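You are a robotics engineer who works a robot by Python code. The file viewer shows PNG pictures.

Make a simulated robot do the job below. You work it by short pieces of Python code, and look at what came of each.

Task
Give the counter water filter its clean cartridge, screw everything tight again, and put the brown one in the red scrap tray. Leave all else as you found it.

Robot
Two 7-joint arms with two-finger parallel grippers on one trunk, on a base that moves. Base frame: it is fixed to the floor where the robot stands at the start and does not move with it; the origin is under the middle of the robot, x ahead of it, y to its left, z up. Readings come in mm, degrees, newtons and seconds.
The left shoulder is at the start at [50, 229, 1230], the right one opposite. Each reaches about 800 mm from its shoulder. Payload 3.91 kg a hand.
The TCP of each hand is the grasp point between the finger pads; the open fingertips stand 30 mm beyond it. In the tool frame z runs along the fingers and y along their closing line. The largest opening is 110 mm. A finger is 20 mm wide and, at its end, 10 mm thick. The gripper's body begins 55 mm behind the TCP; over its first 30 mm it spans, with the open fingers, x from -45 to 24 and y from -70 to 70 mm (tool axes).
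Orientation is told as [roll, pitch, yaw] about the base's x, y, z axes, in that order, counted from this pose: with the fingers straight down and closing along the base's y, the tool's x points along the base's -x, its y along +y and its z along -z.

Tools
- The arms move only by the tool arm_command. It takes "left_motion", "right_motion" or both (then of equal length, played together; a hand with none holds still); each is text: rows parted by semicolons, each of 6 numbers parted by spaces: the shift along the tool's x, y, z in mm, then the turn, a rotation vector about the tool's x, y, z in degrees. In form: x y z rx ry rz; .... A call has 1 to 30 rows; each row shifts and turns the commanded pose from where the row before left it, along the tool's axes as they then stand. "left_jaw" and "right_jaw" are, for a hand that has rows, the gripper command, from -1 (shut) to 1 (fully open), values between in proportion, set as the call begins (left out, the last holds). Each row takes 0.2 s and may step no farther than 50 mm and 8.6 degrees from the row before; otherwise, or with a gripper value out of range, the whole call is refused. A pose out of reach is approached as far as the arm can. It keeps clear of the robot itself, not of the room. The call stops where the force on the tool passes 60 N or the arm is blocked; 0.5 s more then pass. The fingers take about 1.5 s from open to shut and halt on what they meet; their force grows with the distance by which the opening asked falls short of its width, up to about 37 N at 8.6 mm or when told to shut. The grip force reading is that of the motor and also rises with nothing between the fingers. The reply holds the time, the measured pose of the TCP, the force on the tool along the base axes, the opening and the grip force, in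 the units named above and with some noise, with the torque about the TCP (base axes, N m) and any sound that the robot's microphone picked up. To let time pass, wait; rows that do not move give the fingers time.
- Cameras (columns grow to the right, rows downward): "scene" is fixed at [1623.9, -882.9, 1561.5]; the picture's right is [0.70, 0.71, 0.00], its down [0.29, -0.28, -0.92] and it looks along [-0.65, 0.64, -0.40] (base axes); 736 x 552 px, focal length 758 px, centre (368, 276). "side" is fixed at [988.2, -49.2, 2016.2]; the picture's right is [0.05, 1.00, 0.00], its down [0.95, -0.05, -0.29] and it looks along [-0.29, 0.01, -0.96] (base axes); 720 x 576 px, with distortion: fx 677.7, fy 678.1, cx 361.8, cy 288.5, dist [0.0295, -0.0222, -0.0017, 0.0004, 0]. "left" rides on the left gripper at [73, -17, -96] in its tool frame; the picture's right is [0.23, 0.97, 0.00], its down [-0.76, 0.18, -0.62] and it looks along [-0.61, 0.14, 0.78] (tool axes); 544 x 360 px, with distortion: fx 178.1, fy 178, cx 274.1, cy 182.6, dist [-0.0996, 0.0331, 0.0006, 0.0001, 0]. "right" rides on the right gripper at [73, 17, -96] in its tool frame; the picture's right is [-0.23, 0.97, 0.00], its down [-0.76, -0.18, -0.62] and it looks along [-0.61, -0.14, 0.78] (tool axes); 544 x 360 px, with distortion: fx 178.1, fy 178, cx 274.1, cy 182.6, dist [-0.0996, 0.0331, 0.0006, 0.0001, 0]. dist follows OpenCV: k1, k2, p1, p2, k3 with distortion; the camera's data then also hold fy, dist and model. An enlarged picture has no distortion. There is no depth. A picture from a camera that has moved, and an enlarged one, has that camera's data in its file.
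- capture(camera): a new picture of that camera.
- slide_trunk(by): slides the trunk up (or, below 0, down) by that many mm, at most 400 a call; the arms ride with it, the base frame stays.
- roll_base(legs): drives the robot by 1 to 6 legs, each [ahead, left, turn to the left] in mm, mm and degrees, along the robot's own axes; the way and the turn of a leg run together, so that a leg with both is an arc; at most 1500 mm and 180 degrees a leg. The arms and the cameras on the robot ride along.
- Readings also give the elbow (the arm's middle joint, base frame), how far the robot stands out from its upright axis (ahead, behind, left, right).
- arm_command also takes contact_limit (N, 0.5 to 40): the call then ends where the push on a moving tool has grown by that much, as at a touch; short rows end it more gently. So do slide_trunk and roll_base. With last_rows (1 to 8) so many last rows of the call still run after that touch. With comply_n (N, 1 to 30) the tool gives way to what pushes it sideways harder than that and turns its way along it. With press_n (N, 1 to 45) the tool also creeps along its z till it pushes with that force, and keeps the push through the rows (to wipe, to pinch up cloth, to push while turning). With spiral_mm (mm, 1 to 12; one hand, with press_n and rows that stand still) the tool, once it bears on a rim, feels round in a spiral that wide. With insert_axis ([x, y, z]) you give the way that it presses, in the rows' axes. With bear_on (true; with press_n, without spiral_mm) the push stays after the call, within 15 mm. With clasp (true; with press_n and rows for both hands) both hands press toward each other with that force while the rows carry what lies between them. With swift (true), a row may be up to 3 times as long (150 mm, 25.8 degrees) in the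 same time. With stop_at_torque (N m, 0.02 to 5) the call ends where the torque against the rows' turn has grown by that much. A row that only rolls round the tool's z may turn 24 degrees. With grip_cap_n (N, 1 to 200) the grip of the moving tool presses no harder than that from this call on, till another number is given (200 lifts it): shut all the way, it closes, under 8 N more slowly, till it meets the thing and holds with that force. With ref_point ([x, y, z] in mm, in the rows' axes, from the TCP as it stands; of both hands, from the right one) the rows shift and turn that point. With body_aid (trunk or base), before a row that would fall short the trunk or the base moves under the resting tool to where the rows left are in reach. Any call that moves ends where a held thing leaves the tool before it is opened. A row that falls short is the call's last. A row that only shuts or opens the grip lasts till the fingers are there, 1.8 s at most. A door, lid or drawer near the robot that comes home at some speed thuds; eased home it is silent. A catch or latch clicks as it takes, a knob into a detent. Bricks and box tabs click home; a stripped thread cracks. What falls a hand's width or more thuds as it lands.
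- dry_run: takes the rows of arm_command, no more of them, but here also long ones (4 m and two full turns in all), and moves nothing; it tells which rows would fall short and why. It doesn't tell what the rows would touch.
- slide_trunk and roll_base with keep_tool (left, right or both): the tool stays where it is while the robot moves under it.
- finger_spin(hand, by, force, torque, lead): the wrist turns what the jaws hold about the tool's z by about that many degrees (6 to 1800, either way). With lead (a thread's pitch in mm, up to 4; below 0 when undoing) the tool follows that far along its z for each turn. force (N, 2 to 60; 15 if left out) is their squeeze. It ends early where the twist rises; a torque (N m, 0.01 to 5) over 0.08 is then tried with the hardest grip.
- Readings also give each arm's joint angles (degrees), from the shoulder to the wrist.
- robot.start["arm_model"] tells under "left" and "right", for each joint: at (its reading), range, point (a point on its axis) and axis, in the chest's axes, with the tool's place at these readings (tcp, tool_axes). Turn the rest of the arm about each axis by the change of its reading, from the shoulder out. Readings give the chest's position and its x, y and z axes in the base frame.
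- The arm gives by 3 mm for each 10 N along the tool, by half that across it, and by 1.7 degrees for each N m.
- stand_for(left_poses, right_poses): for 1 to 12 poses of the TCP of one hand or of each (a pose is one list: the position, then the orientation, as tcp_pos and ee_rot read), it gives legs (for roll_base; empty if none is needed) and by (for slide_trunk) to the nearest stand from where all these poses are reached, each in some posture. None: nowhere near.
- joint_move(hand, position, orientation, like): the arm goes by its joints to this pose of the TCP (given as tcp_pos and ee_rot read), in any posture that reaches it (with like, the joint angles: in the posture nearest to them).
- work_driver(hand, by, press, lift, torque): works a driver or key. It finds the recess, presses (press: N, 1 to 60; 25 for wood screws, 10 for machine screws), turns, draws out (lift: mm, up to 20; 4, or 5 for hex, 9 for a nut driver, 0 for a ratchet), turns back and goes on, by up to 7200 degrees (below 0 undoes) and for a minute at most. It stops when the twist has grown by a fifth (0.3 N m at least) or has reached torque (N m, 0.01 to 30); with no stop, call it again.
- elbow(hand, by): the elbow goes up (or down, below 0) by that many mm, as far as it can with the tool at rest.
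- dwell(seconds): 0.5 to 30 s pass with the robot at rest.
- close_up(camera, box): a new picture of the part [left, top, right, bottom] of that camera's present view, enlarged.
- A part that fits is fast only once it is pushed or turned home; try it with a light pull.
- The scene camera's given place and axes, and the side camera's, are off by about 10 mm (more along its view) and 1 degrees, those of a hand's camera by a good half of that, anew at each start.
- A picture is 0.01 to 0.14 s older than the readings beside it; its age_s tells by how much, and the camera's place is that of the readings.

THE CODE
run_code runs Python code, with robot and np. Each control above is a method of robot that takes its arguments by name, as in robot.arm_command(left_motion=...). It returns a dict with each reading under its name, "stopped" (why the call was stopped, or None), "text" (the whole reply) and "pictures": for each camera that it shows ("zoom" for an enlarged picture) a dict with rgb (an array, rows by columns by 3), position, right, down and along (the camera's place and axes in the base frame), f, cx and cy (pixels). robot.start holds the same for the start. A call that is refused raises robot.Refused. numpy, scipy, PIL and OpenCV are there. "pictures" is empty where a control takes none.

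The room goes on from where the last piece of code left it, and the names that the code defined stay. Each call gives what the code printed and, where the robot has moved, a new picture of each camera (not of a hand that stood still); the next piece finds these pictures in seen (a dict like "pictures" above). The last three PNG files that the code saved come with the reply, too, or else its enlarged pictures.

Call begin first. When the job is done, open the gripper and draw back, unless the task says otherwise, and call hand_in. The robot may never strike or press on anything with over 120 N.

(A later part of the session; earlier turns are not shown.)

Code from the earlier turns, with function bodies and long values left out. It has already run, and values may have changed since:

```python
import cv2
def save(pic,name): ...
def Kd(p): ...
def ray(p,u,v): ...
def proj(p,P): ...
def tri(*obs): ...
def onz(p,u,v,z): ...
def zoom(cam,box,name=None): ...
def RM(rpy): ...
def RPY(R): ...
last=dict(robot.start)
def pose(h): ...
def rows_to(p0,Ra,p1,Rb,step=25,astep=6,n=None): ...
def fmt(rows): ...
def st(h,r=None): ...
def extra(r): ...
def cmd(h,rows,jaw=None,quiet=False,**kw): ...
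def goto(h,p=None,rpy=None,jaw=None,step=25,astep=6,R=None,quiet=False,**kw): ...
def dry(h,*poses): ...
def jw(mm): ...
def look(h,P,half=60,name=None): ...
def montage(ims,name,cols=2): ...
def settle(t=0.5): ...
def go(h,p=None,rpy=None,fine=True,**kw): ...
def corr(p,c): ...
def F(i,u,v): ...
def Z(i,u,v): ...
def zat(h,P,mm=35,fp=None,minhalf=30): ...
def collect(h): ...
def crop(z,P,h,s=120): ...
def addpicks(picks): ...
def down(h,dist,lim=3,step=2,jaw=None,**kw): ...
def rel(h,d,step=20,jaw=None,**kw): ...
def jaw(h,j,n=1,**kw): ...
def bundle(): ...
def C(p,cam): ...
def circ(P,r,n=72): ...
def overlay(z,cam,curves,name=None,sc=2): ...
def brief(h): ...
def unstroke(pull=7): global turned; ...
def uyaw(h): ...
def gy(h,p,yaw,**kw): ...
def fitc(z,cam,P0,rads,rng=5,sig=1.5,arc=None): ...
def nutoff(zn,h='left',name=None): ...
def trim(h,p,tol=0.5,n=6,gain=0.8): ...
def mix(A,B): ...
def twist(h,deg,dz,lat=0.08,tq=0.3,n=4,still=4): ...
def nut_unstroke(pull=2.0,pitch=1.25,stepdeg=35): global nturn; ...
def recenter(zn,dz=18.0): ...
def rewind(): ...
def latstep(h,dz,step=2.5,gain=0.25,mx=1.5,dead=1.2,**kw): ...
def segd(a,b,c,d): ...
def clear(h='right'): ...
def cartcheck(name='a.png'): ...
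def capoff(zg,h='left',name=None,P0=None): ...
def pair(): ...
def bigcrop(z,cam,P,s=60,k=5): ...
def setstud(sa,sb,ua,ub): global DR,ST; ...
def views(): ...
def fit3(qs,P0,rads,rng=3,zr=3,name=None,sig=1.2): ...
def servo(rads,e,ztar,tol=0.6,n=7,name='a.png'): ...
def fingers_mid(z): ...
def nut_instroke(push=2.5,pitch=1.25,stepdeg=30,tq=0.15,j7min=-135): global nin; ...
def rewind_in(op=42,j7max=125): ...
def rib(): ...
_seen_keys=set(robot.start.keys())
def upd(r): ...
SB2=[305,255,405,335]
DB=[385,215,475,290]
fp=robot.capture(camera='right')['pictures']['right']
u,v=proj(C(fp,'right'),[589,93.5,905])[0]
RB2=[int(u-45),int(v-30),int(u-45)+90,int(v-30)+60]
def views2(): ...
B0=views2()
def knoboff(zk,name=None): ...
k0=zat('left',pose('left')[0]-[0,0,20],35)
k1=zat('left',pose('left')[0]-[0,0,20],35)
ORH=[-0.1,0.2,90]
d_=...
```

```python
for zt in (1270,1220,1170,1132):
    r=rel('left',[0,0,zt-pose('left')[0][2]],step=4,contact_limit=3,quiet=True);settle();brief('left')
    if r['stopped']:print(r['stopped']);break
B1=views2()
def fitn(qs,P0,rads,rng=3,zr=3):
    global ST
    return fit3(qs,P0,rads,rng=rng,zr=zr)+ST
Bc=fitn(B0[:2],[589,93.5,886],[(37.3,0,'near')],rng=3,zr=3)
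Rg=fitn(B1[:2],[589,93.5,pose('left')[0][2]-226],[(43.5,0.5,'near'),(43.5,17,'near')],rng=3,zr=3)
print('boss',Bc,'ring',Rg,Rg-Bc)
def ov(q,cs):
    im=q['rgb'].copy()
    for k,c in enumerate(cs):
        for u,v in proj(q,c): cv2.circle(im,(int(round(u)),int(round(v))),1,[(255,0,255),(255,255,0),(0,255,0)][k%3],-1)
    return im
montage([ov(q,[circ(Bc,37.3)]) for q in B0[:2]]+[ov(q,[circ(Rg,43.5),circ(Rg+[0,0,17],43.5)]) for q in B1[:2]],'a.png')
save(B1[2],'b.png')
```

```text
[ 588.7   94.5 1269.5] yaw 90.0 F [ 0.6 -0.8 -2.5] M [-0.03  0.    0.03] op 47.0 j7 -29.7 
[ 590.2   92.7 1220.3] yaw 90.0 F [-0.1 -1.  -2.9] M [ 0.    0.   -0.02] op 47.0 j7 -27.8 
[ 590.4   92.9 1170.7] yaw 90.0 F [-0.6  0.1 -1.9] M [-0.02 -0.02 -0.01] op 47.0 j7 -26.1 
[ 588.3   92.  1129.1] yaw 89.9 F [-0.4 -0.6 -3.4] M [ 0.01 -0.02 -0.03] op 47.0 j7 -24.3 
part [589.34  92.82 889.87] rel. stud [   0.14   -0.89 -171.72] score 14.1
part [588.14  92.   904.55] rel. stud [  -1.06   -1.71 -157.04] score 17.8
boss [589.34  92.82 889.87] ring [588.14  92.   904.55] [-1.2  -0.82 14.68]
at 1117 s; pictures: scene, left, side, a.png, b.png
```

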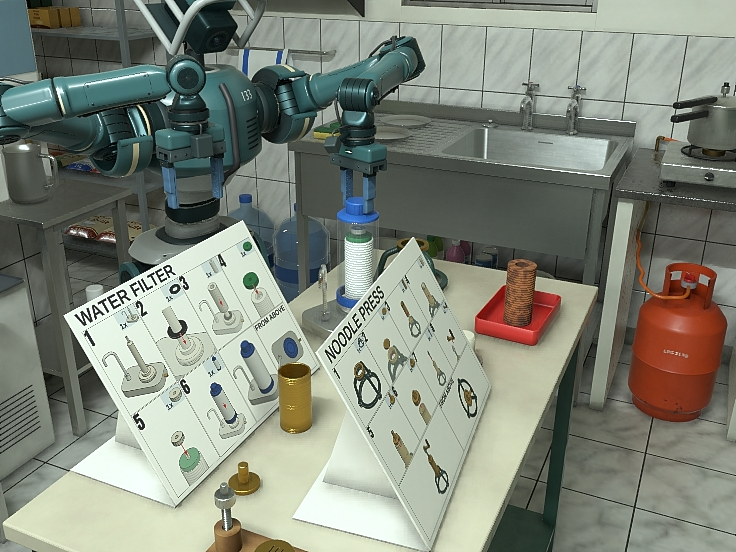

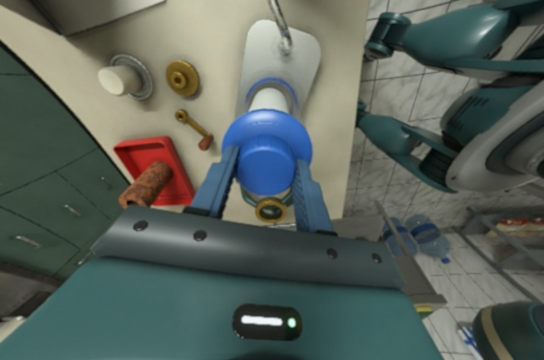

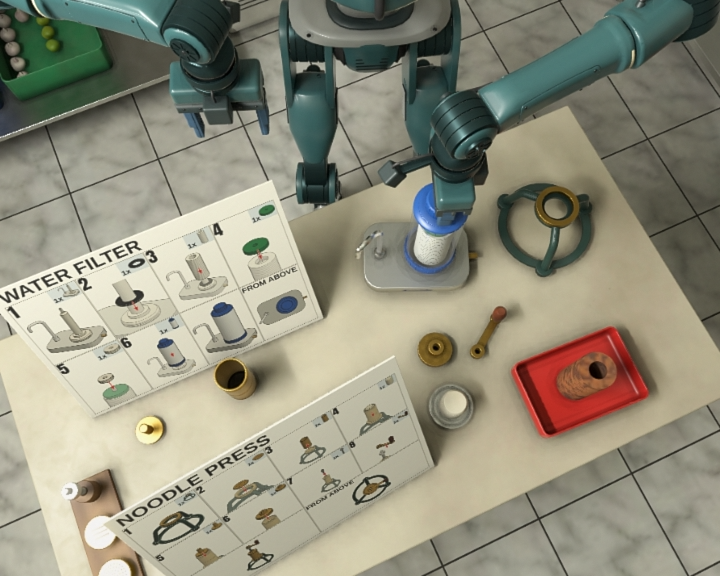

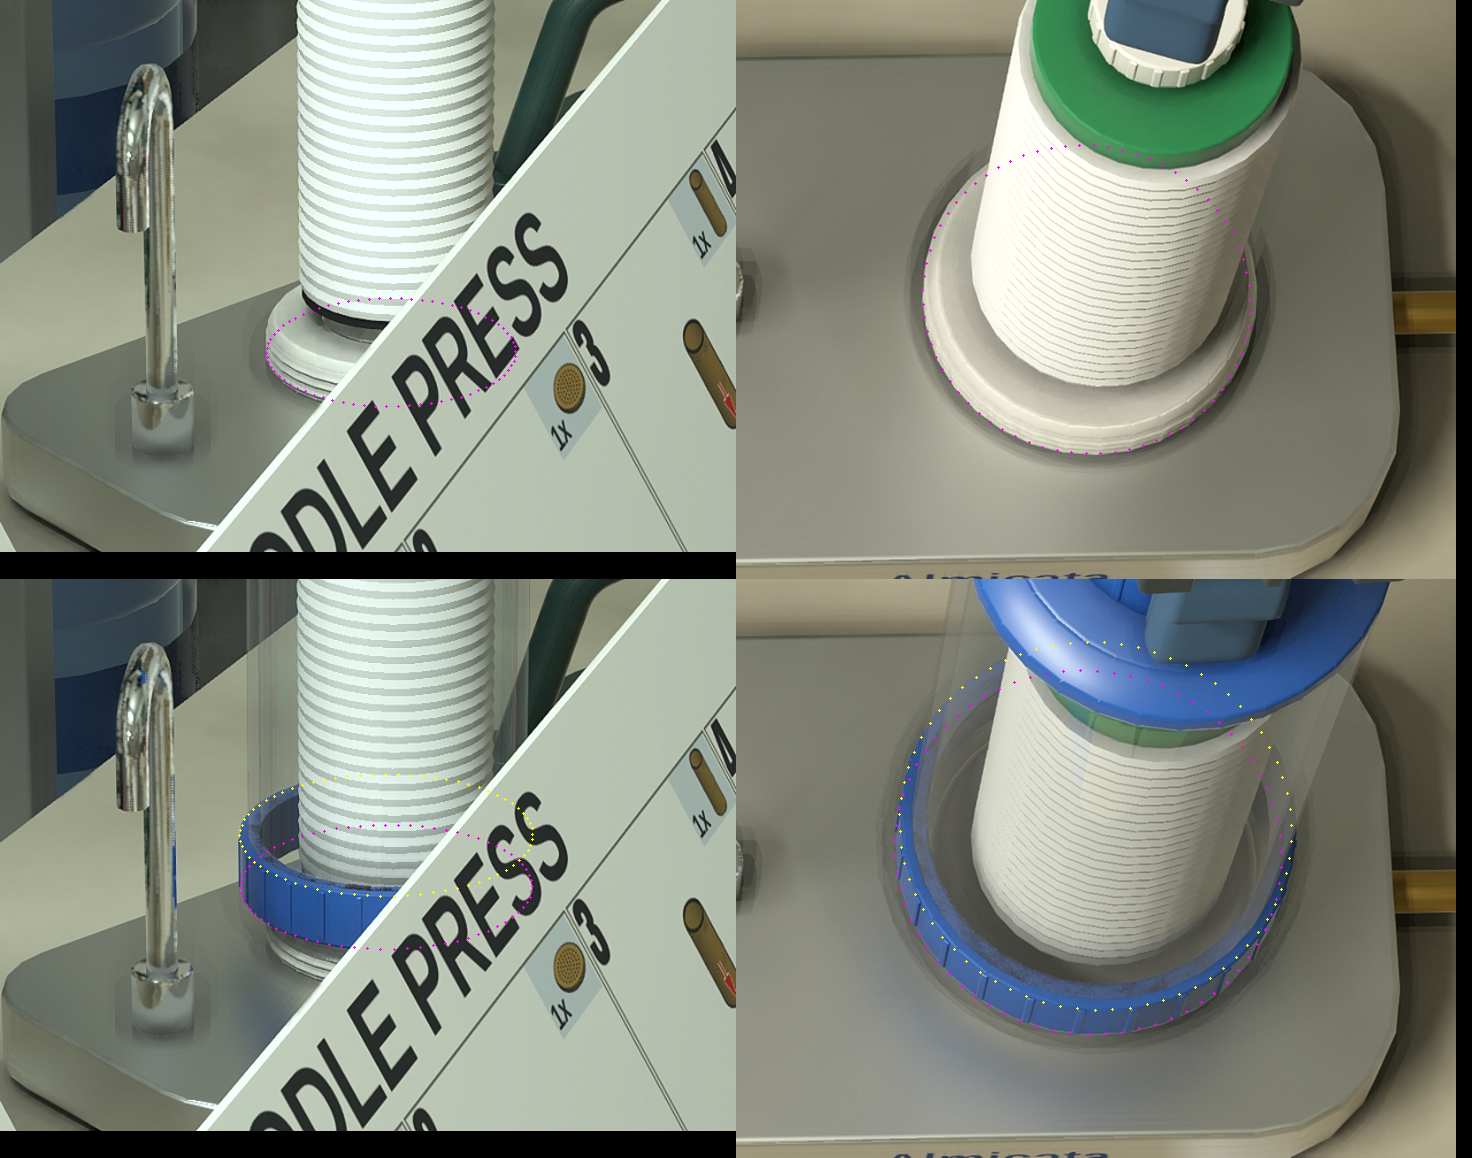

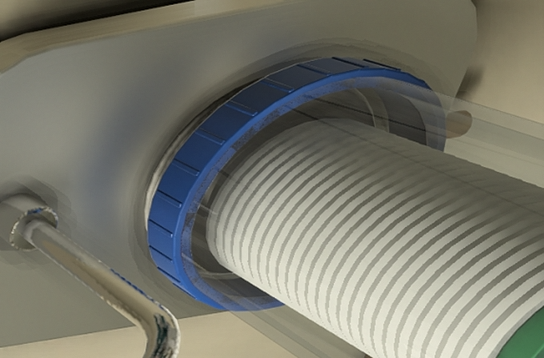

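```python
rel('left',[0.9,0.8,-2],quiet=True);settle();brief('left')
for i in range(12):
    r=latstep('left',-1.3,gain=0.3,mx=0.8);brief('left')
    if last['left_wrist_force'][2]>2.5:break
def ringfit(zb):
    q=[C(zoom('scene',SB2),'scene'),C(zoom('side',DB),'side')]
    Rg=fitn(q,[589.2,93,zb],[(43.5,0.5,'near'),(43.5,17,'near')],rng=1.8,zr=3);print('ring',Rg);return Rg,q
Rg,q=ringfit(pose('left')[0][2]-224.5)
hin=0
def h_instroke(push=2.0,pitch=3.0,stepdeg=20,tq=0.25,j7min=-140,maxn=20):
    global hin
    for i in range(maxn):
        fz=last['left_wrist_force'][2]
        dz=np.clip((fz-push)*0.22,-0.7,0.5)-pitch*stepdeg/360
        y0=uyaw('left')
        r=twist('left',-stepdeg,dz,n=5,tq=tq);hin+=y0-uyaw('left');print(round(hin),round(dz,2),end=' ');brief('left')
        if r['stopped']:return 'stop'
        if r['left_joint angles'][6]-stepdeg<j7min:return 'end'
if last['left_wrist_force'][2]>2 and Rg[2]<898.5:
    print(h_instroke())
    Rg2,q2=ringfit(Rg[2]-1)
    montage(q+q2,'a.png')
else: montage(q,'a.png')
```

```text
[ 589.6   92.3 1129. ] yaw 90.0 F [-0.4  0.4 -2.9] M [ 0.   -0.02  0.01] op 47.0 j7 -24.5 
[ 590.5   93.9 1127. ] yaw 89.9 F [-0.5  0.5 -3. ] M [ 0.01  0.04 -0.01] op 47.0 j7 -24.4 
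[ 589.5   93.7 1126.1] yaw 90.0 F [-0.4  0.5 -2.5] M [0.   0.01 0.05] op 47.0 j7 -24.4 
[ 589.2   93.1 1124.2] yaw 90.0 F [ 0.4  0.2 -2. ] M [-0.02 -0.02 -0.02] op 47.0 j7 -24.3 
[ 588.2   92.6 1122.4] yaw 89.9 F [ 0.7 -2.6 -3.3] M [ 0.05 -0.11  0.02] op 47.0 j7 -24.0 
[ 588.2   92.6 1122.4] yaw 89.9 F [-0.6  0.7 -0.1] M [ 0.05 -0.06 -0.02] op 47.0 j7 -24.0 
[ 588.2   92.6 1122.4] yaw 89.9 F [ 0.1 -0.1  2.6] M [ 0.09 -0.08 -0.03] op 47.0 j7 -24.1 
part [589.34  92.72 897.4 ] rel. stud [   0.14   -0.99 -164.18] score 17.2
ring [589.34  92.72 897.4 ]
20 -0.03 [ 588.2   92.6 1122.2] yaw 70.3 F [-2.7  0.1  2.3] M [-0.01 -0.04  0.05] op 47.0 j7 -43.2 
40 -0.1 [ 588.1   92.7 1122.1] yaw 50.4 F [-2.2  1.   0.8] M [-0.05  0.01  0.03] op 47.0 j7 -62.6 
60 -0.43 [ 588.    92.8 1121.9] yaw 30.2 F [-2.2  1.4  2.4] M [-0.02  0.03  0.04] op 47.0 j7 -82.6 
80 -0.08 [ 589.3   92.5 1121.7] yaw 10.4 F [-4.4 -0.6  3.1] M [ 0.   -0.01  0.06] op 47.0 j7 -102.1 
100 0.08 [ 589.3   92.6 1121.6] yaw -10.0 F [-1.5  2.1  2.1] M [0.04 0.01 0.06] op 47.0 j7 -122.0 
end
part [589.27  92.57 896.86] rel. stud [   0.07   -1.14 -164.72] score 17.2
ring [589.27  92.57 896.86]
at 1134 s; pictures: scene, left, side, a.png
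```

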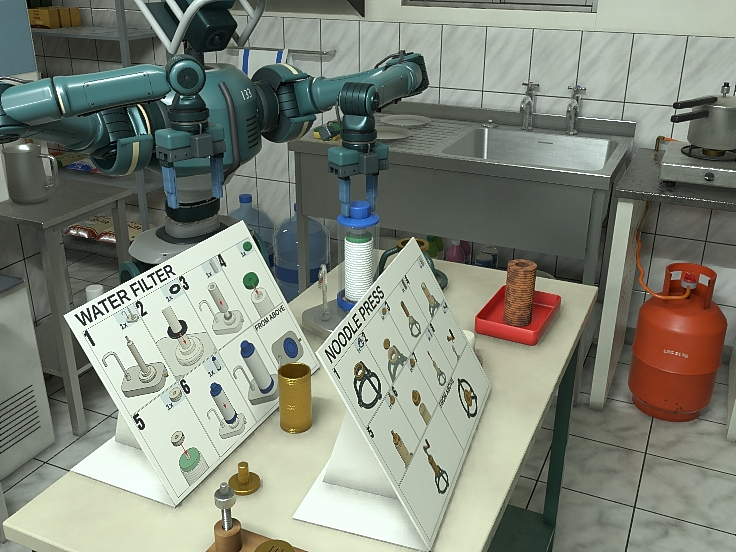

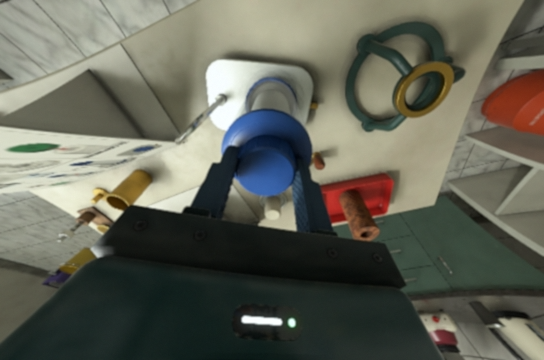

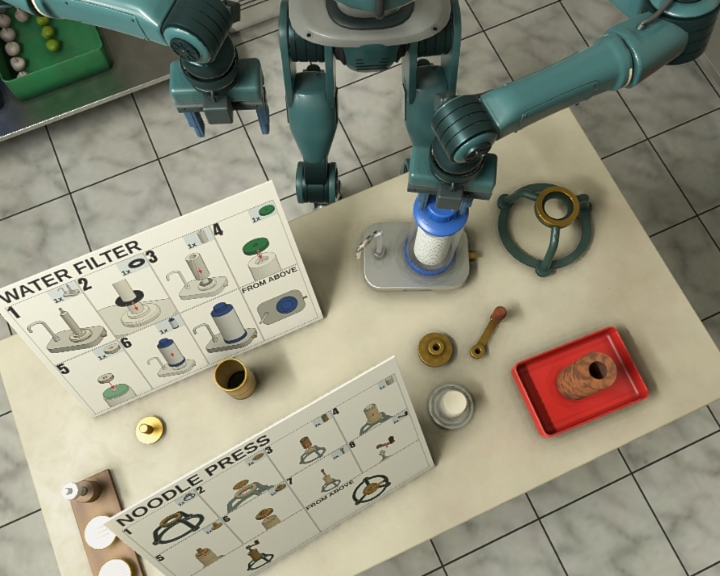

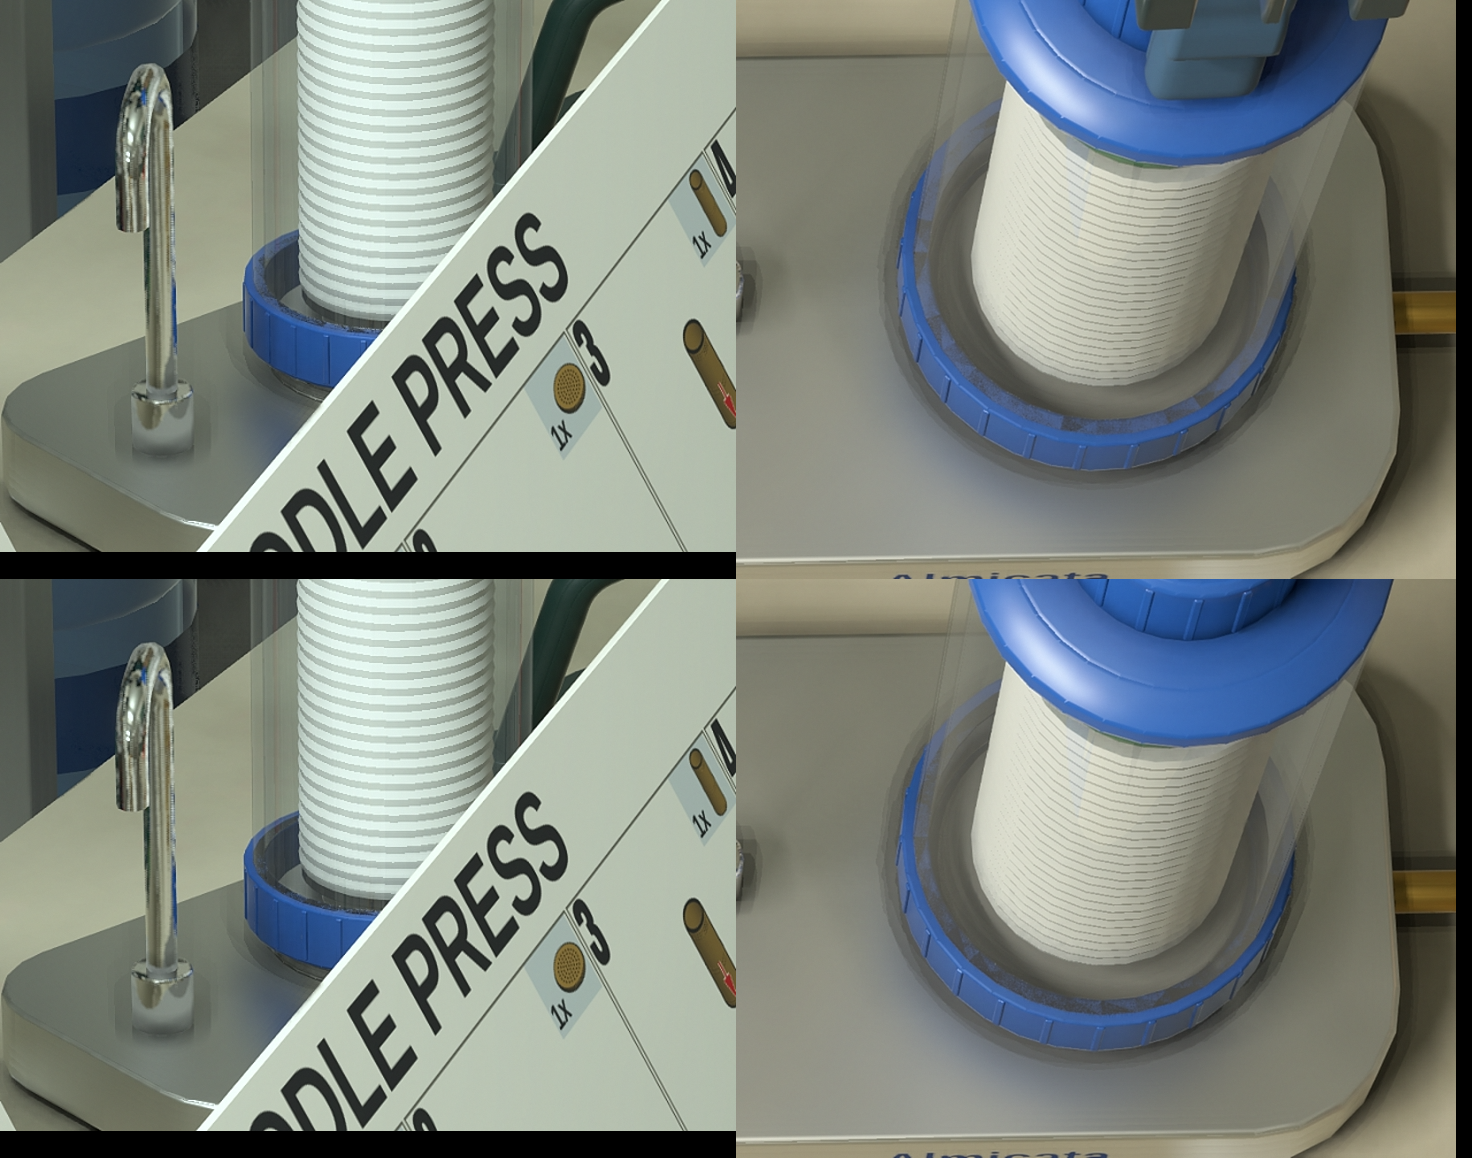

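```python
def h_regrip():
    fz=last['left_wrist_force'][2]
    rewind_in(op=64,j7max=135)
    zk=1111.5-hin/120
    ez=zk+10.5-pose('left')[0][2]
    d=knoboff(zk)
    if np.linalg.norm(d)>1.5 or abs(ez)>1.5: rel('left',[d[0]*.6,d[1]*.6,ez*.6],quiet=True);settle()
    jaw('left',-1,quiet=True);settle();brief('left')
for k in range(3):
    h_regrip()
    s=h_instroke(push=1.5,stepdeg=32);print(s)
    Rg2,q2=ringfit(897.4-hin/120)
    if s!='end':break
montage(q2,'a.png')
```

```text
knob [ 590.1    93.66 1110.67] off [0.86 2.84 0.  ] tool [ 2.73 -1.16  0.01] score 3.9
[ 589.8   94.  1121.7] yaw -129.9 F [-1.2  0.1  0.1] M [-0.03  0.03  0.  ] op 46.5 j7 109.3 
132 -0.57 [ 590.1   93.6 1121.4] yaw -162.0 F [-0.1 -0.3  3.6] M [0.04 0.08 0.05] op 46.5 j7 79.7 
164 0.2 [ 590.    93.3 1120.6] yaw 166.2 F [-2.1 -3.   3.3] M [-0.04  0.03  0.04] op 46.5 j7 49.3 
196 0.13 [ 589.7   92.9 1120.4] yaw 134.1 F [ 0.7 -5.  -0.3] M [0.03 0.01 0.06] op 46.5 j7 18.9 
228 -0.66 [ 589.3   93.5 1119.5] yaw 102.2 F [-1.  -2.   1.9] M [-0.03  0.02  0.07] op 46.5 j7 -12.2 
260 -0.18 [ 588.8   93.5 1119.2] yaw 70.2 F [-3.2 -2.9 -0.2] M [-0.05 -0.04  0.03] op 46.5 j7 -43.3 
292 -0.64 [ 587.5   93.6 1120.1] yaw 38.1 F [-3.1 -1.4  1. ] M [0.21 0.16 0.01] op 46.5 j7 -74.4 
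324 -0.38 [ 587.3   94.1 1119.8] yaw 5.9 F [-2.8  1.6  3.2] M [0.19 0.17 0.08] op 46.5 j7 -106.2 
356 0.11 [ 588.1   94.  1119.1] yaw -26.0 F [-3.6  1.8  3.6] M [0.14 0.16 0.04] op 46.5 j7 -137.6 
end
part [589.39  93.01 893.97] rel. stud [   0.19   -0.7  -167.61] score 16.7
ring [589.39  93.01 893.97]
knob [ 589.66   91.95 1108.53] off [0.66 0.35 0.  ] tool [0.67 0.33 0.  ] score 3.5
[ 588.8   92.2 1119.6] yaw -125.6 F [-0.6  0.6  0. ] M [-0.01  0.    0.  ] op 47.2 j7 114.7 
388 -0.6 [ 588.5   92.5 1119.3] yaw -157.9 F [-0.3  1.9  2.9] M [0.22 0.18 0.05] op 47.2 j7 84.3 
420 0.04 [ 587.7   92.2 1119.7] yaw 170.3 F [ 0.7 -0.5  0.5] M [0.2  0.2  0.01] op 47.2 j7 54.4 
452 -0.49 [ 587.8   92.6 1119.4] yaw 138.1 F [-0.5  1.2  0.2] M [ 0.    0.01 -0.02] op 47.2 j7 23.3 
484 -0.55 [ 587.9   95.2 1118.5] yaw 106.5 F [-0.7  2.8  1.5] M [-0.01  0.07  0.04] op 47.2 j7 -7.3 
516 -0.27 [ 588.2   95.2 1118.2] yaw 74.3 F [0.8 4.8 4.6] M [-0.06  0.11  0.08] op 47.2 j7 -38.7 
548 0.23 [ 589.    93.6 1117.5] yaw 42.2 F [1.4 2.3 2.6] M [0.04 0.06 0.  ] op 47.2 j7 -70.3 
580 -0.02 [ 589.2   93.3 1117.2] yaw 10.2 F [1.5 0.1 1.9] M [0.02 0.03 0.04] op 47.2 j7 -101.7 
612 -0.18 [ 590.3   92.5 1117.4] yaw -22.0 F [ 2.1 -1.2  3.1] M [0.   0.03 0.01] op 47.2 j7 -133.5 
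end
part [589.39  92.97 892.2 ] rel. stud [   0.19   -0.74 -169.39] score 17.2
ring [589.39  92.97 892.2 ]
knob [ 588.82   93.75 1106.4 ] off [0.79 0.09 0.  ] tool [0.49 0.63 0.  ] score 4.0
[ 588.6   94.1 1114.9] yaw -121.7 F [0.  0.3 0.5] M [0.   0.02 0.03] op 46.9 j7 118.9 
645 -0.49 [ 588.9   94.  1114.6] yaw -153.8 F [-2.2  2.1 -0.3] M [-0.03 -0.05  0.  ] op 46.9 j7 88.5 
677 -0.66 [ 588.9   93.8 1114.3] yaw 174.1 F [ 0.9  0.  -0.5] M [-0.21  0.21  0.02] op 46.9 j7 58.0 
709 -0.71 [ 589.7   93.6 1114. ] yaw 141.9 F [-0.6  2.3  0.4] M [-0.17  0.22 -0.02] op 46.9 j7 26.8 
741 -0.51 [ 589.5   93.5 1113.7] yaw 109.9 F [ 0.3 -2.3 -0.4] M [ 0.04  0.41 -0.09] op 46.9 j7 -4.0 
773 -0.68 [ 589.1   94.2 1114.2] yaw 78.1 F [-3.  -0.6  0.5] M [0.23 0.19 0.01] op 46.9 j7 -35.3 
805 -0.49 [ 588.8   94.3 1113.9] yaw 46.2 F [-3.7 -1.5  2.6] M [0.17 0.2  0.05] op 46.9 j7 -66.3 
837 -0.02 [ 588.6   94.4 1113.7] yaw 14.1 F [ 0.7 -1.2  1.7] M [ 0.43  0.03 -0.02] op 46.9 j7 -97.7 
869 -0.22 [ 587.9   94.3 1112.7] yaw -18.1 F [-0.2  2.8  2.6] M [ 0.39 -0.02  0.02] op 46.9 j7 -129.5 
end
part [590.27  92.58 893.31] rel. stud [   1.07   -1.13 -168.27] score 16.3
ring [590.27  92.58 893.31]
at 1202 s; pictures: scene, left, side, a.png
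```

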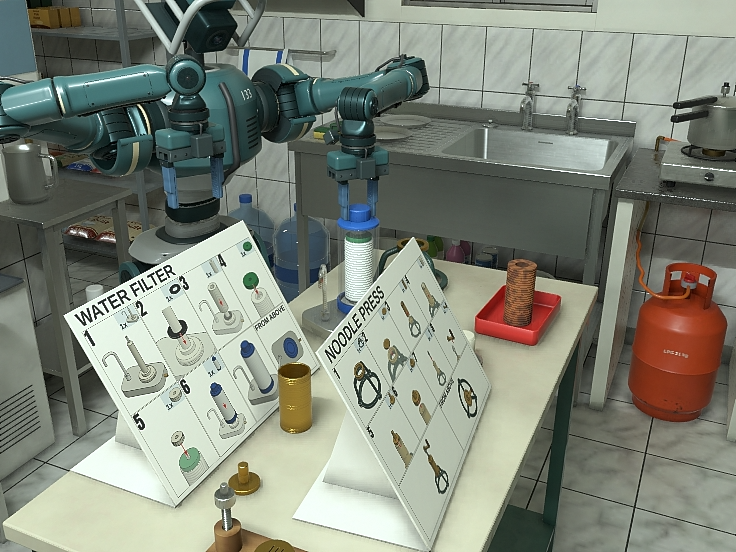

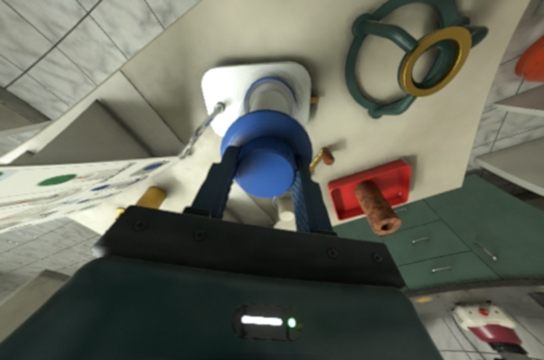

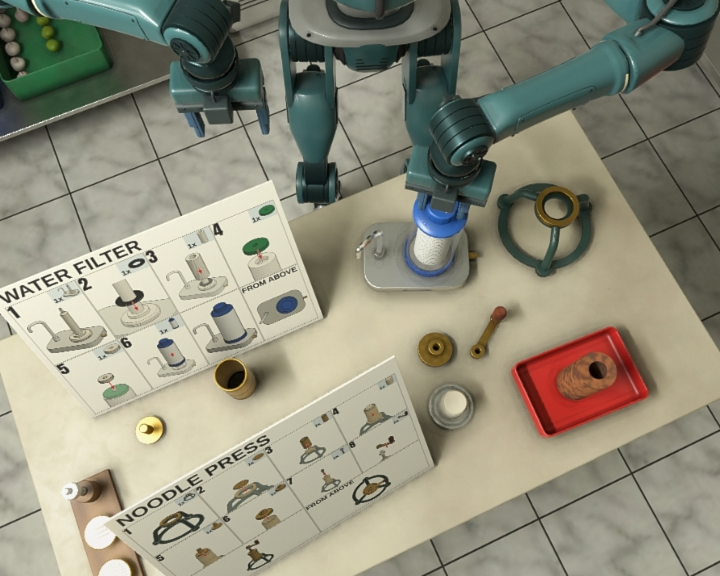

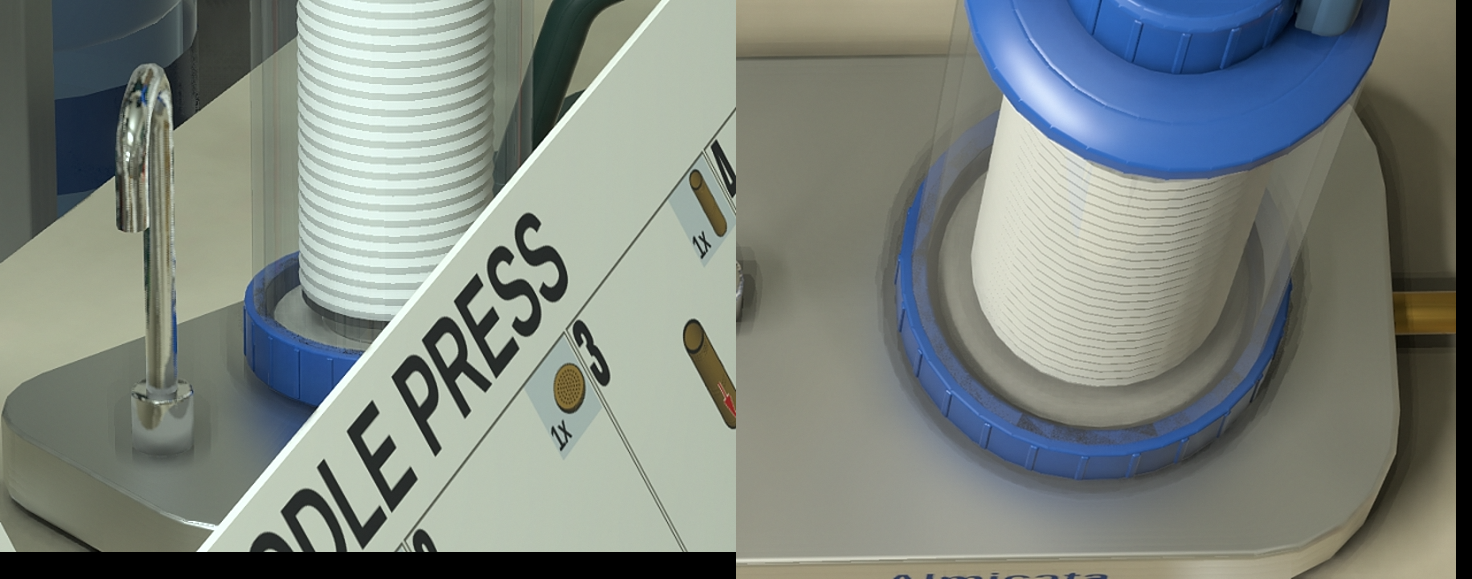

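```python
rewind_in(op=64,j7max=135)
OH=[0,-33,25]
zt_=RM(OH)[:,2];TIP=np.array([549.,6,886]);PH=TIP-30*zt_;print(PH)
d_=dry('right',([450,-110,1100],[0,-20,20]),(PH+[-20,-10,90],OH),(PH+[0,0,15],OH),(PH+[0,0,-5],OH))
if 'short' not in d_['text']:
    go('right',[450,-120,1150],[0,-15,15],fine=False,jaw=-1,grip_cap_n=15);clear()
    go('right',PH+[-25,-15,110],OH,fine=False,step=12);clear()
    r=goto('right',PH+[0,0,22],OH,step=5,contact_limit=4,quiet=True);settle();st('right');clear()
    z1=zoom('scene',[250,200,400,350]);z2=zoom('side',[300,150,490,300]);montage([z1,z2],'a.png')
```

```text
[534.19  -0.91 911.16]
every row is in reach
right pos [446.4, -120.7, 1150.1] rot [0.3, -15.1, 15.1] F [0.1, 0.3, -0.1] M [0.01, -0.02, 0.0] open 41.7 grip 0.1 J [119.5, 49.7, -95.1, 139.1, -78.8, 82.7, -105.9] stop None
elbow [ 371.3 -435.8 1339.3] wrist [ 398.87 -134.55 1333.54] forearm-WF 256  hand-NP 391 hand-WF 109 cam-WF 223
right pos [512.6, -16.2, 1020.9] rot [-0.3, -33.0, 25.0] F [-1.3, -0.4, 0.4] M [-0.01, 0.0, 0.02] open 0.0 grip 14.1 J [98.6, 28.7, -109.8, 131.9, -129.6, 69.7, -90.9] stop None
elbow [ 461.  -342.9 1268.7] wrist [ 418.39  -59.03 1180.25] forearm-WF 143  hand-NP 321 hand-WF 143 cam-WF 190
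right pos [533.1, -0.9, 932.4] rot [0.2, -32.9, 24.8] F [-0.2, -0.3, -0.2] M [0.04, -0.03, 0.0] open 0.0 grip 14.5 J [86.8, 24.0, -116.2, 120.6, -143.3, 64.2, -89.2] stop None
elbow [ 473.6 -320.2 1206.4] wrist [ 439.69  -44.79 1091.93] forearm-WF 96  hand-NP 342 hand-WF 156 cam-WF 230
at 1218 s; pictures: scene, right, left, side, a.png
```

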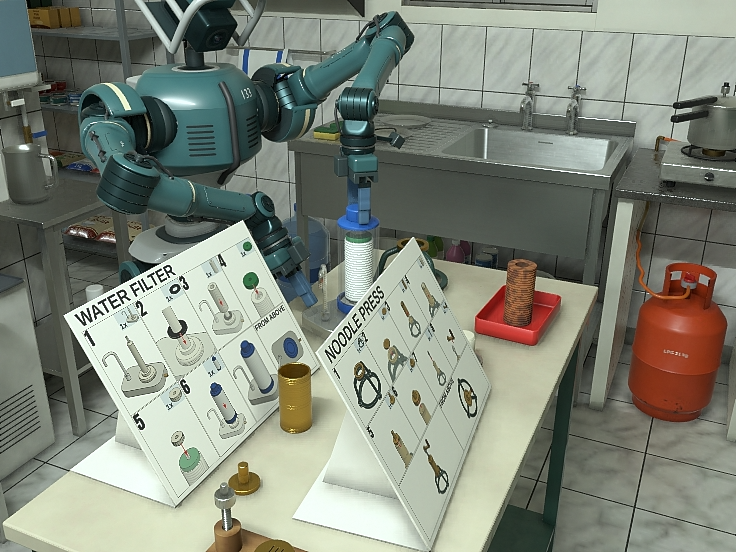

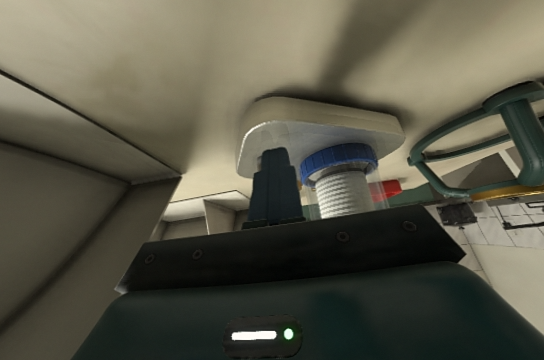

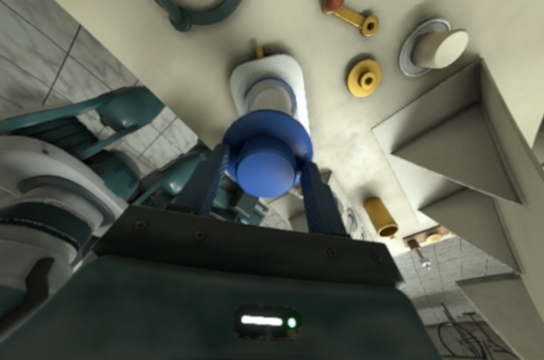

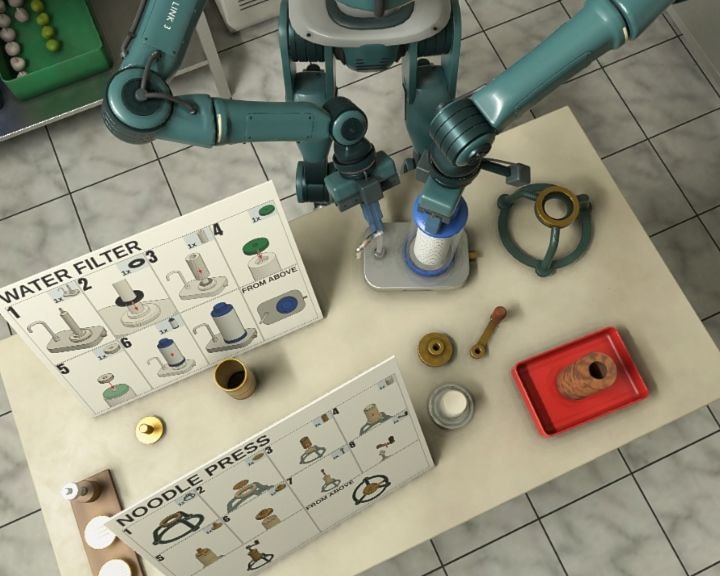

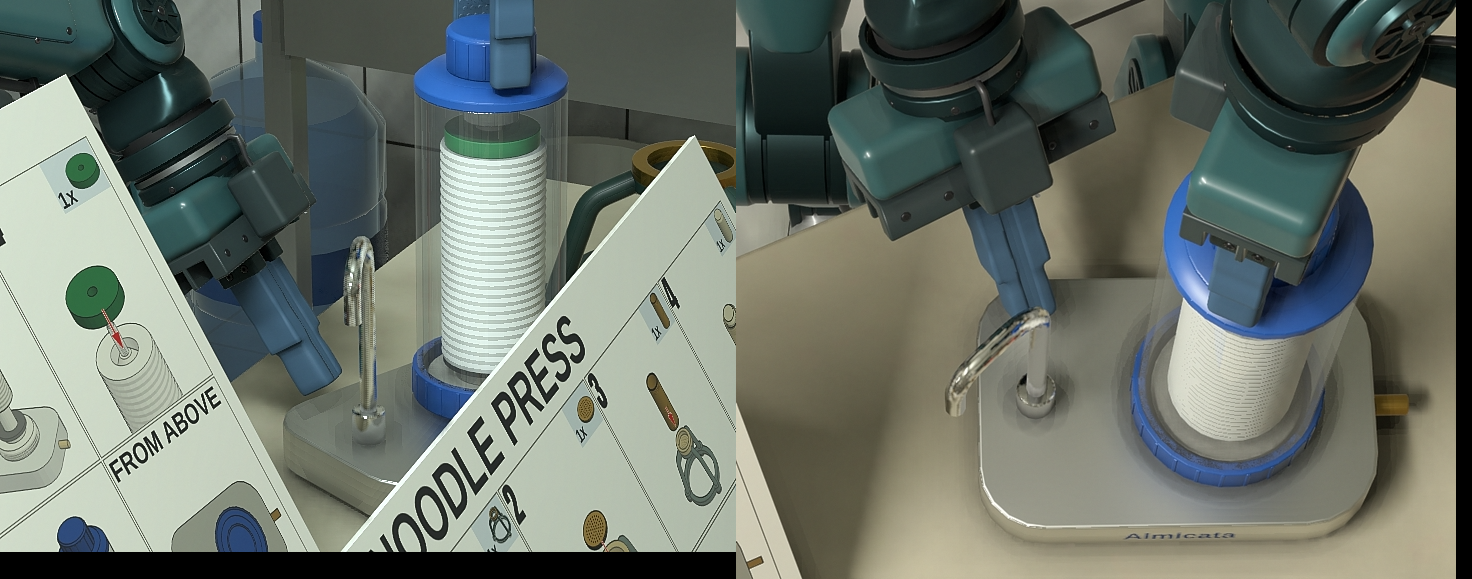

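```python
rel('right',[6,5,-6],step=3,contact_limit=4,quiet=True);settle()
r=down('right',18,lim=3,step=0.8,quiet=True);settle();st('right');print(r['stopped'])
if r['stopped']:
    pressed=0
    for i in range(10):
        latstep('right',-1.2,gain=0.1,mx=0.5);pressed+=1.2
        if last['right_wrist_force'][2]>20:break
    brief('right');print(pressed)
    zk=1111.5-hin/120;d=knoboff(zk);ez=zk+10.5-pose('left')[0][2]
    if np.linalg.norm(d)>1.5 or abs(ez)>1.5: rel('left',[d[0]*.6,d[1]*.6,ez*.6],quiet=True);settle()
    jaw('left',-1,quiet=True,grip_cap_n=200);settle();brief('left')
    base0=zoom('side',[340,190,500,310])
    s=h_instroke(push=1.5,stepdeg=16,tq=0.2,maxn=15);print(s);brief('right')
    montage([mix(base0,zoom('side',[340,190,500,310]))],'a.png',1)
```

```text
[note] stopped in row 14 (right hand) : the force on the tool changed by as much as was asked; the commanded pose now lies on the row's line, as far along as the tool got
right pos [541.2, 5.0, 919.1] rot [0.2, -33.0, 24.7] F [-0.2, -0.3, -0.7] M [-0.01, 0.0, 0.01] open 0.0 grip 13.8 J [85.0, 22.4, -116.5, 117.0, -144.3, 62.7, -89.6] stop None
stopped in row 14 (right hand): the force on the tool changed by as much as was asked; the commanded pose now lies on the row's line, as far along as the tool got
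[540.7   4.9 918.9] yaw 24.9 F [-0.4 -3.  24.5] M [ 0.01 -0.15 -0.05] op 0.0 j7 -89.0 
11.999999999999998
knob [ 590.05   93.5  1104.26] off [2.6 0.9 0. ] tool [2.   1.88 0.02] score 3.9
[ 589.7   95.4 1114.1] yaw -117.7 F [ 0.2  0.9 -0.3] M [-0.04  0.02 -0.02] op 47.3 j7 122.4 
885 -0.53 [ 590.1   95.1 1114. ] yaw -133.7 F [-1.7  1.8 -3.4] M [-0.06 -0.01  0.07] op 47.3 j7 107.7 
901 -0.83 [ 589.9   93.8 1113.4] yaw -150.0 F [-1.9  1.2  2.2] M [-0.26 -0.08 -0.01] op 47.3 j7 92.3 
917 0.02 [ 590.1   93.4 1113.2] yaw -166.0 F [-0.1  1.4  2.4] M [-0.2  -0.12  0.02] op 47.3 j7 77.2 
933 0.06 [ 591.6   94.1 1113.2] yaw 178.0 F [ 2.1 -0.6  2.7] M [-0.17 -0.09  0.03] op 47.3 j7 61.9 
949 0.13 [ 591.5   93.6 1113.1] yaw 162.2 F [ 3.7 -2.1  1.4] M [-0.16  0.26  0.05] op 47.3 j7 46.5 
965 -0.16 [ 590.5   91.1 1113. ] yaw 146.1 F [ 0.4 -4.4  2.5] M [-0.13  0.23  0.06] op 47.3 j7 30.9 
981 0.09 [ 590.2   90.8 1112.9] yaw 130.1 F [ 0.  -3.7  1.4] M [-0.17  0.2   0.04] op 47.3 j7 15.6 
997 -0.16 [ 590.8   91.  1112.8] yaw 114.4 F [-1.8 -0.6 -0.3] M [-0.17  0.27  0.02] op 47.3 j7 -0.1 
1013 -0.53 [ 590.4   90.8 1112.6] yaw 98.2 F [-3.2 -2.9  1. ] M [-0.21  0.24  0.06] op 47.3 j7 -15.7 
1029 -0.24 [ 588.8   90.9 1111.7] yaw 82.1 F [-2.9 -2.5  2. ] M [-0.25  0.29  0.02] op 47.3 j7 -31.4 
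1045 -0.02 [ 588.3   91.  1111.6] yaw 65.8 F [-5.8 -3.8  0.4] M [-0.06  0.37  0.03] op 47.3 j7 -47.4 
1061 -0.38 [ 588.    91.5 1110.6] yaw 50.3 F [-5.5  0.4  0.9] M [-0.1   0.41  0.13] op 47.3 j7 -62.3 
   [note] stopped in row 5 (left hand) : the torque grew by the amount asked; the commanded pose is now the measured one
1075 -0.27 [ 587.8   91.8 1110.5] yaw 36.1 F [-3.8 -1.5  1.3] M [-0.01 -0.04 -0.2 ] op 47.3 j7 -76.0 stopped in row 5 (left hand): the torque grew by the amount asked; the commanded pose is now the measured one
stop
[542.7   6.2 917.8] yaw 24.9 F [-0.5 -0.3  1.4] M [ 0.   -0.01 -0.03] op 0.0 j7 -88.8 stopped in row 5 (left hand): the torque grew by the amount asked; the commanded pose is now the measured one
at 1264 s; pictures: scene, right, left, side, a.png
```

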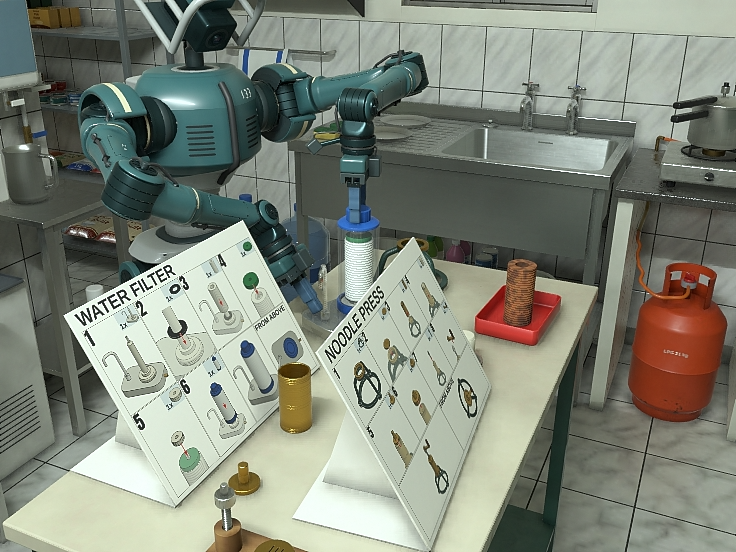

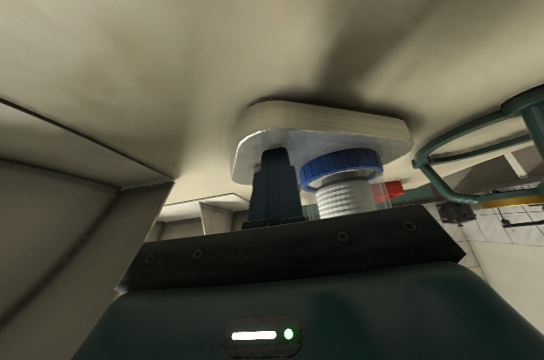

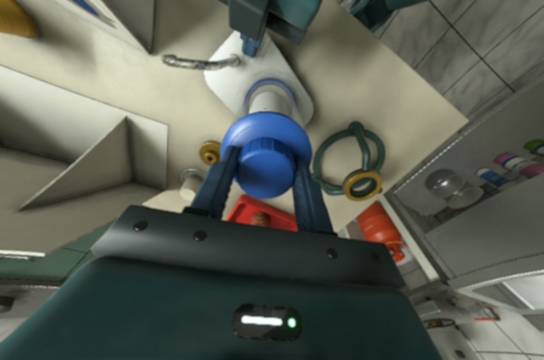

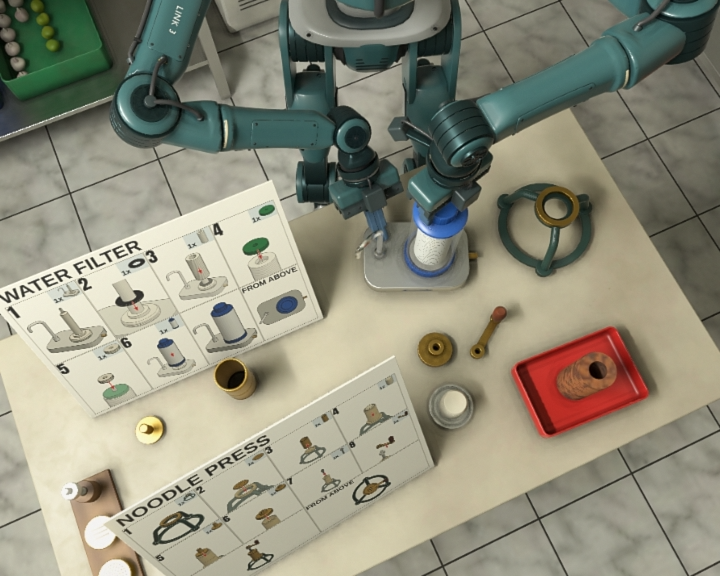

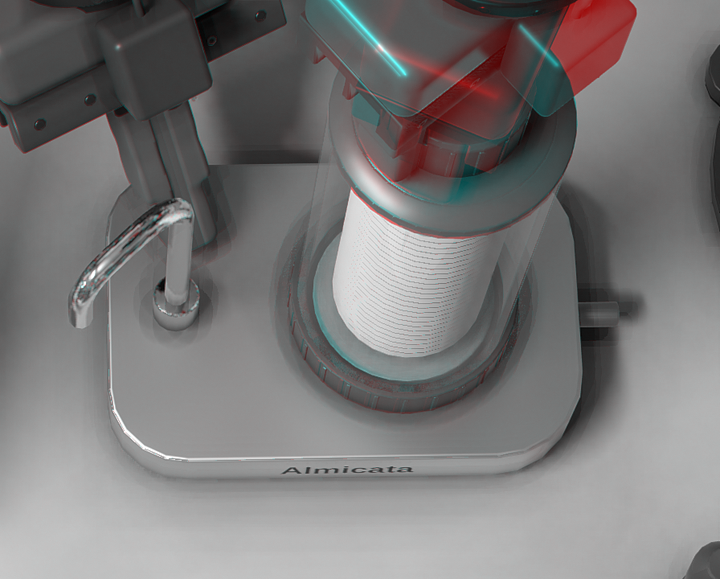

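```python
for i in range(14):
    latstep('right',-1.2,gain=0.1,mx=0.5)
    if last['right_wrist_force'][2]>22:break
brief('right')
ka=zat('left',pose('left')[0]-[0,0,20],35)
for i in range(30):
    y0=uyaw('left');F=np.array(last['left_wrist_force']);dv=np.zeros(3)
    if np.hypot(*F[:2])>2: dv[:2]=F[:2]*0.05
    r=cmd('left',[list(pose('left')[1].T@dv)+[0,0,1.5]]+[[0]*6]*4,quiet=True);hin+=y0-uyaw('left');print(round(hin,1),end=' ');brief('left')
    if r['stopped'] or r['left_moment'][2]>0.6:break
brief('right')
kb=zat('left',pose('left')[0]-[0,0,20],35)
montage([ka,kb],'b.png');montage([mix(base0,zoom('side',[340,190,500,310]))],'a.png',1)
```

```text
[542.3   6.1 917.6] yaw 25.1 F [-2.3 -4.3 22.4] M [-0.01 -0.15 -0.02] op 0.0 j7 -88.3 
1075.2 [ 587.7   91.8 1110.5] yaw 35.9 F [0.  0.3 0.5] M [0.   0.08 0.43] op 47.3 j7 -76.4 
1076.6 [ 587.7   91.8 1110.5] yaw 34.5 F [-0.3  1.6  0.3] M [0.02 0.07 0.36] op 47.3 j7 -77.7 
1077.9 [ 587.7   91.9 1110.5] yaw 33.2 F [-2.5 -0.5 -0.4] M [0.02 0.05 0.37] op 47.3 j7 -79.1 
1079.8 [ 587.6   91.9 1110.5] yaw 31.3 F [-0.4  0.4  0.8] M [0.   0.1  0.42] op 47.3 j7 -80.8 
1080.8 [ 587.6   92.  1110.5] yaw 30.3 F [-2.6 -1.5  0.2] M [-0.03  0.05  0.51] op 47.3 j7 -81.9 
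1080.9 [ 587.7   92.  1110.5] yaw 30.2 F [-2.9 -1.7  1.9] M [0.01 0.03 1.24] op 47.3 j7 -82.1 
[542.2   6.1 917.6] yaw 25.1 F [-2.2 -3.7 22.5] M [-0.04 -0.11 -0.02] op 0.0 j7 -88.3
at 1279 s; pictures: scene, left, side, b.png, a.png
```

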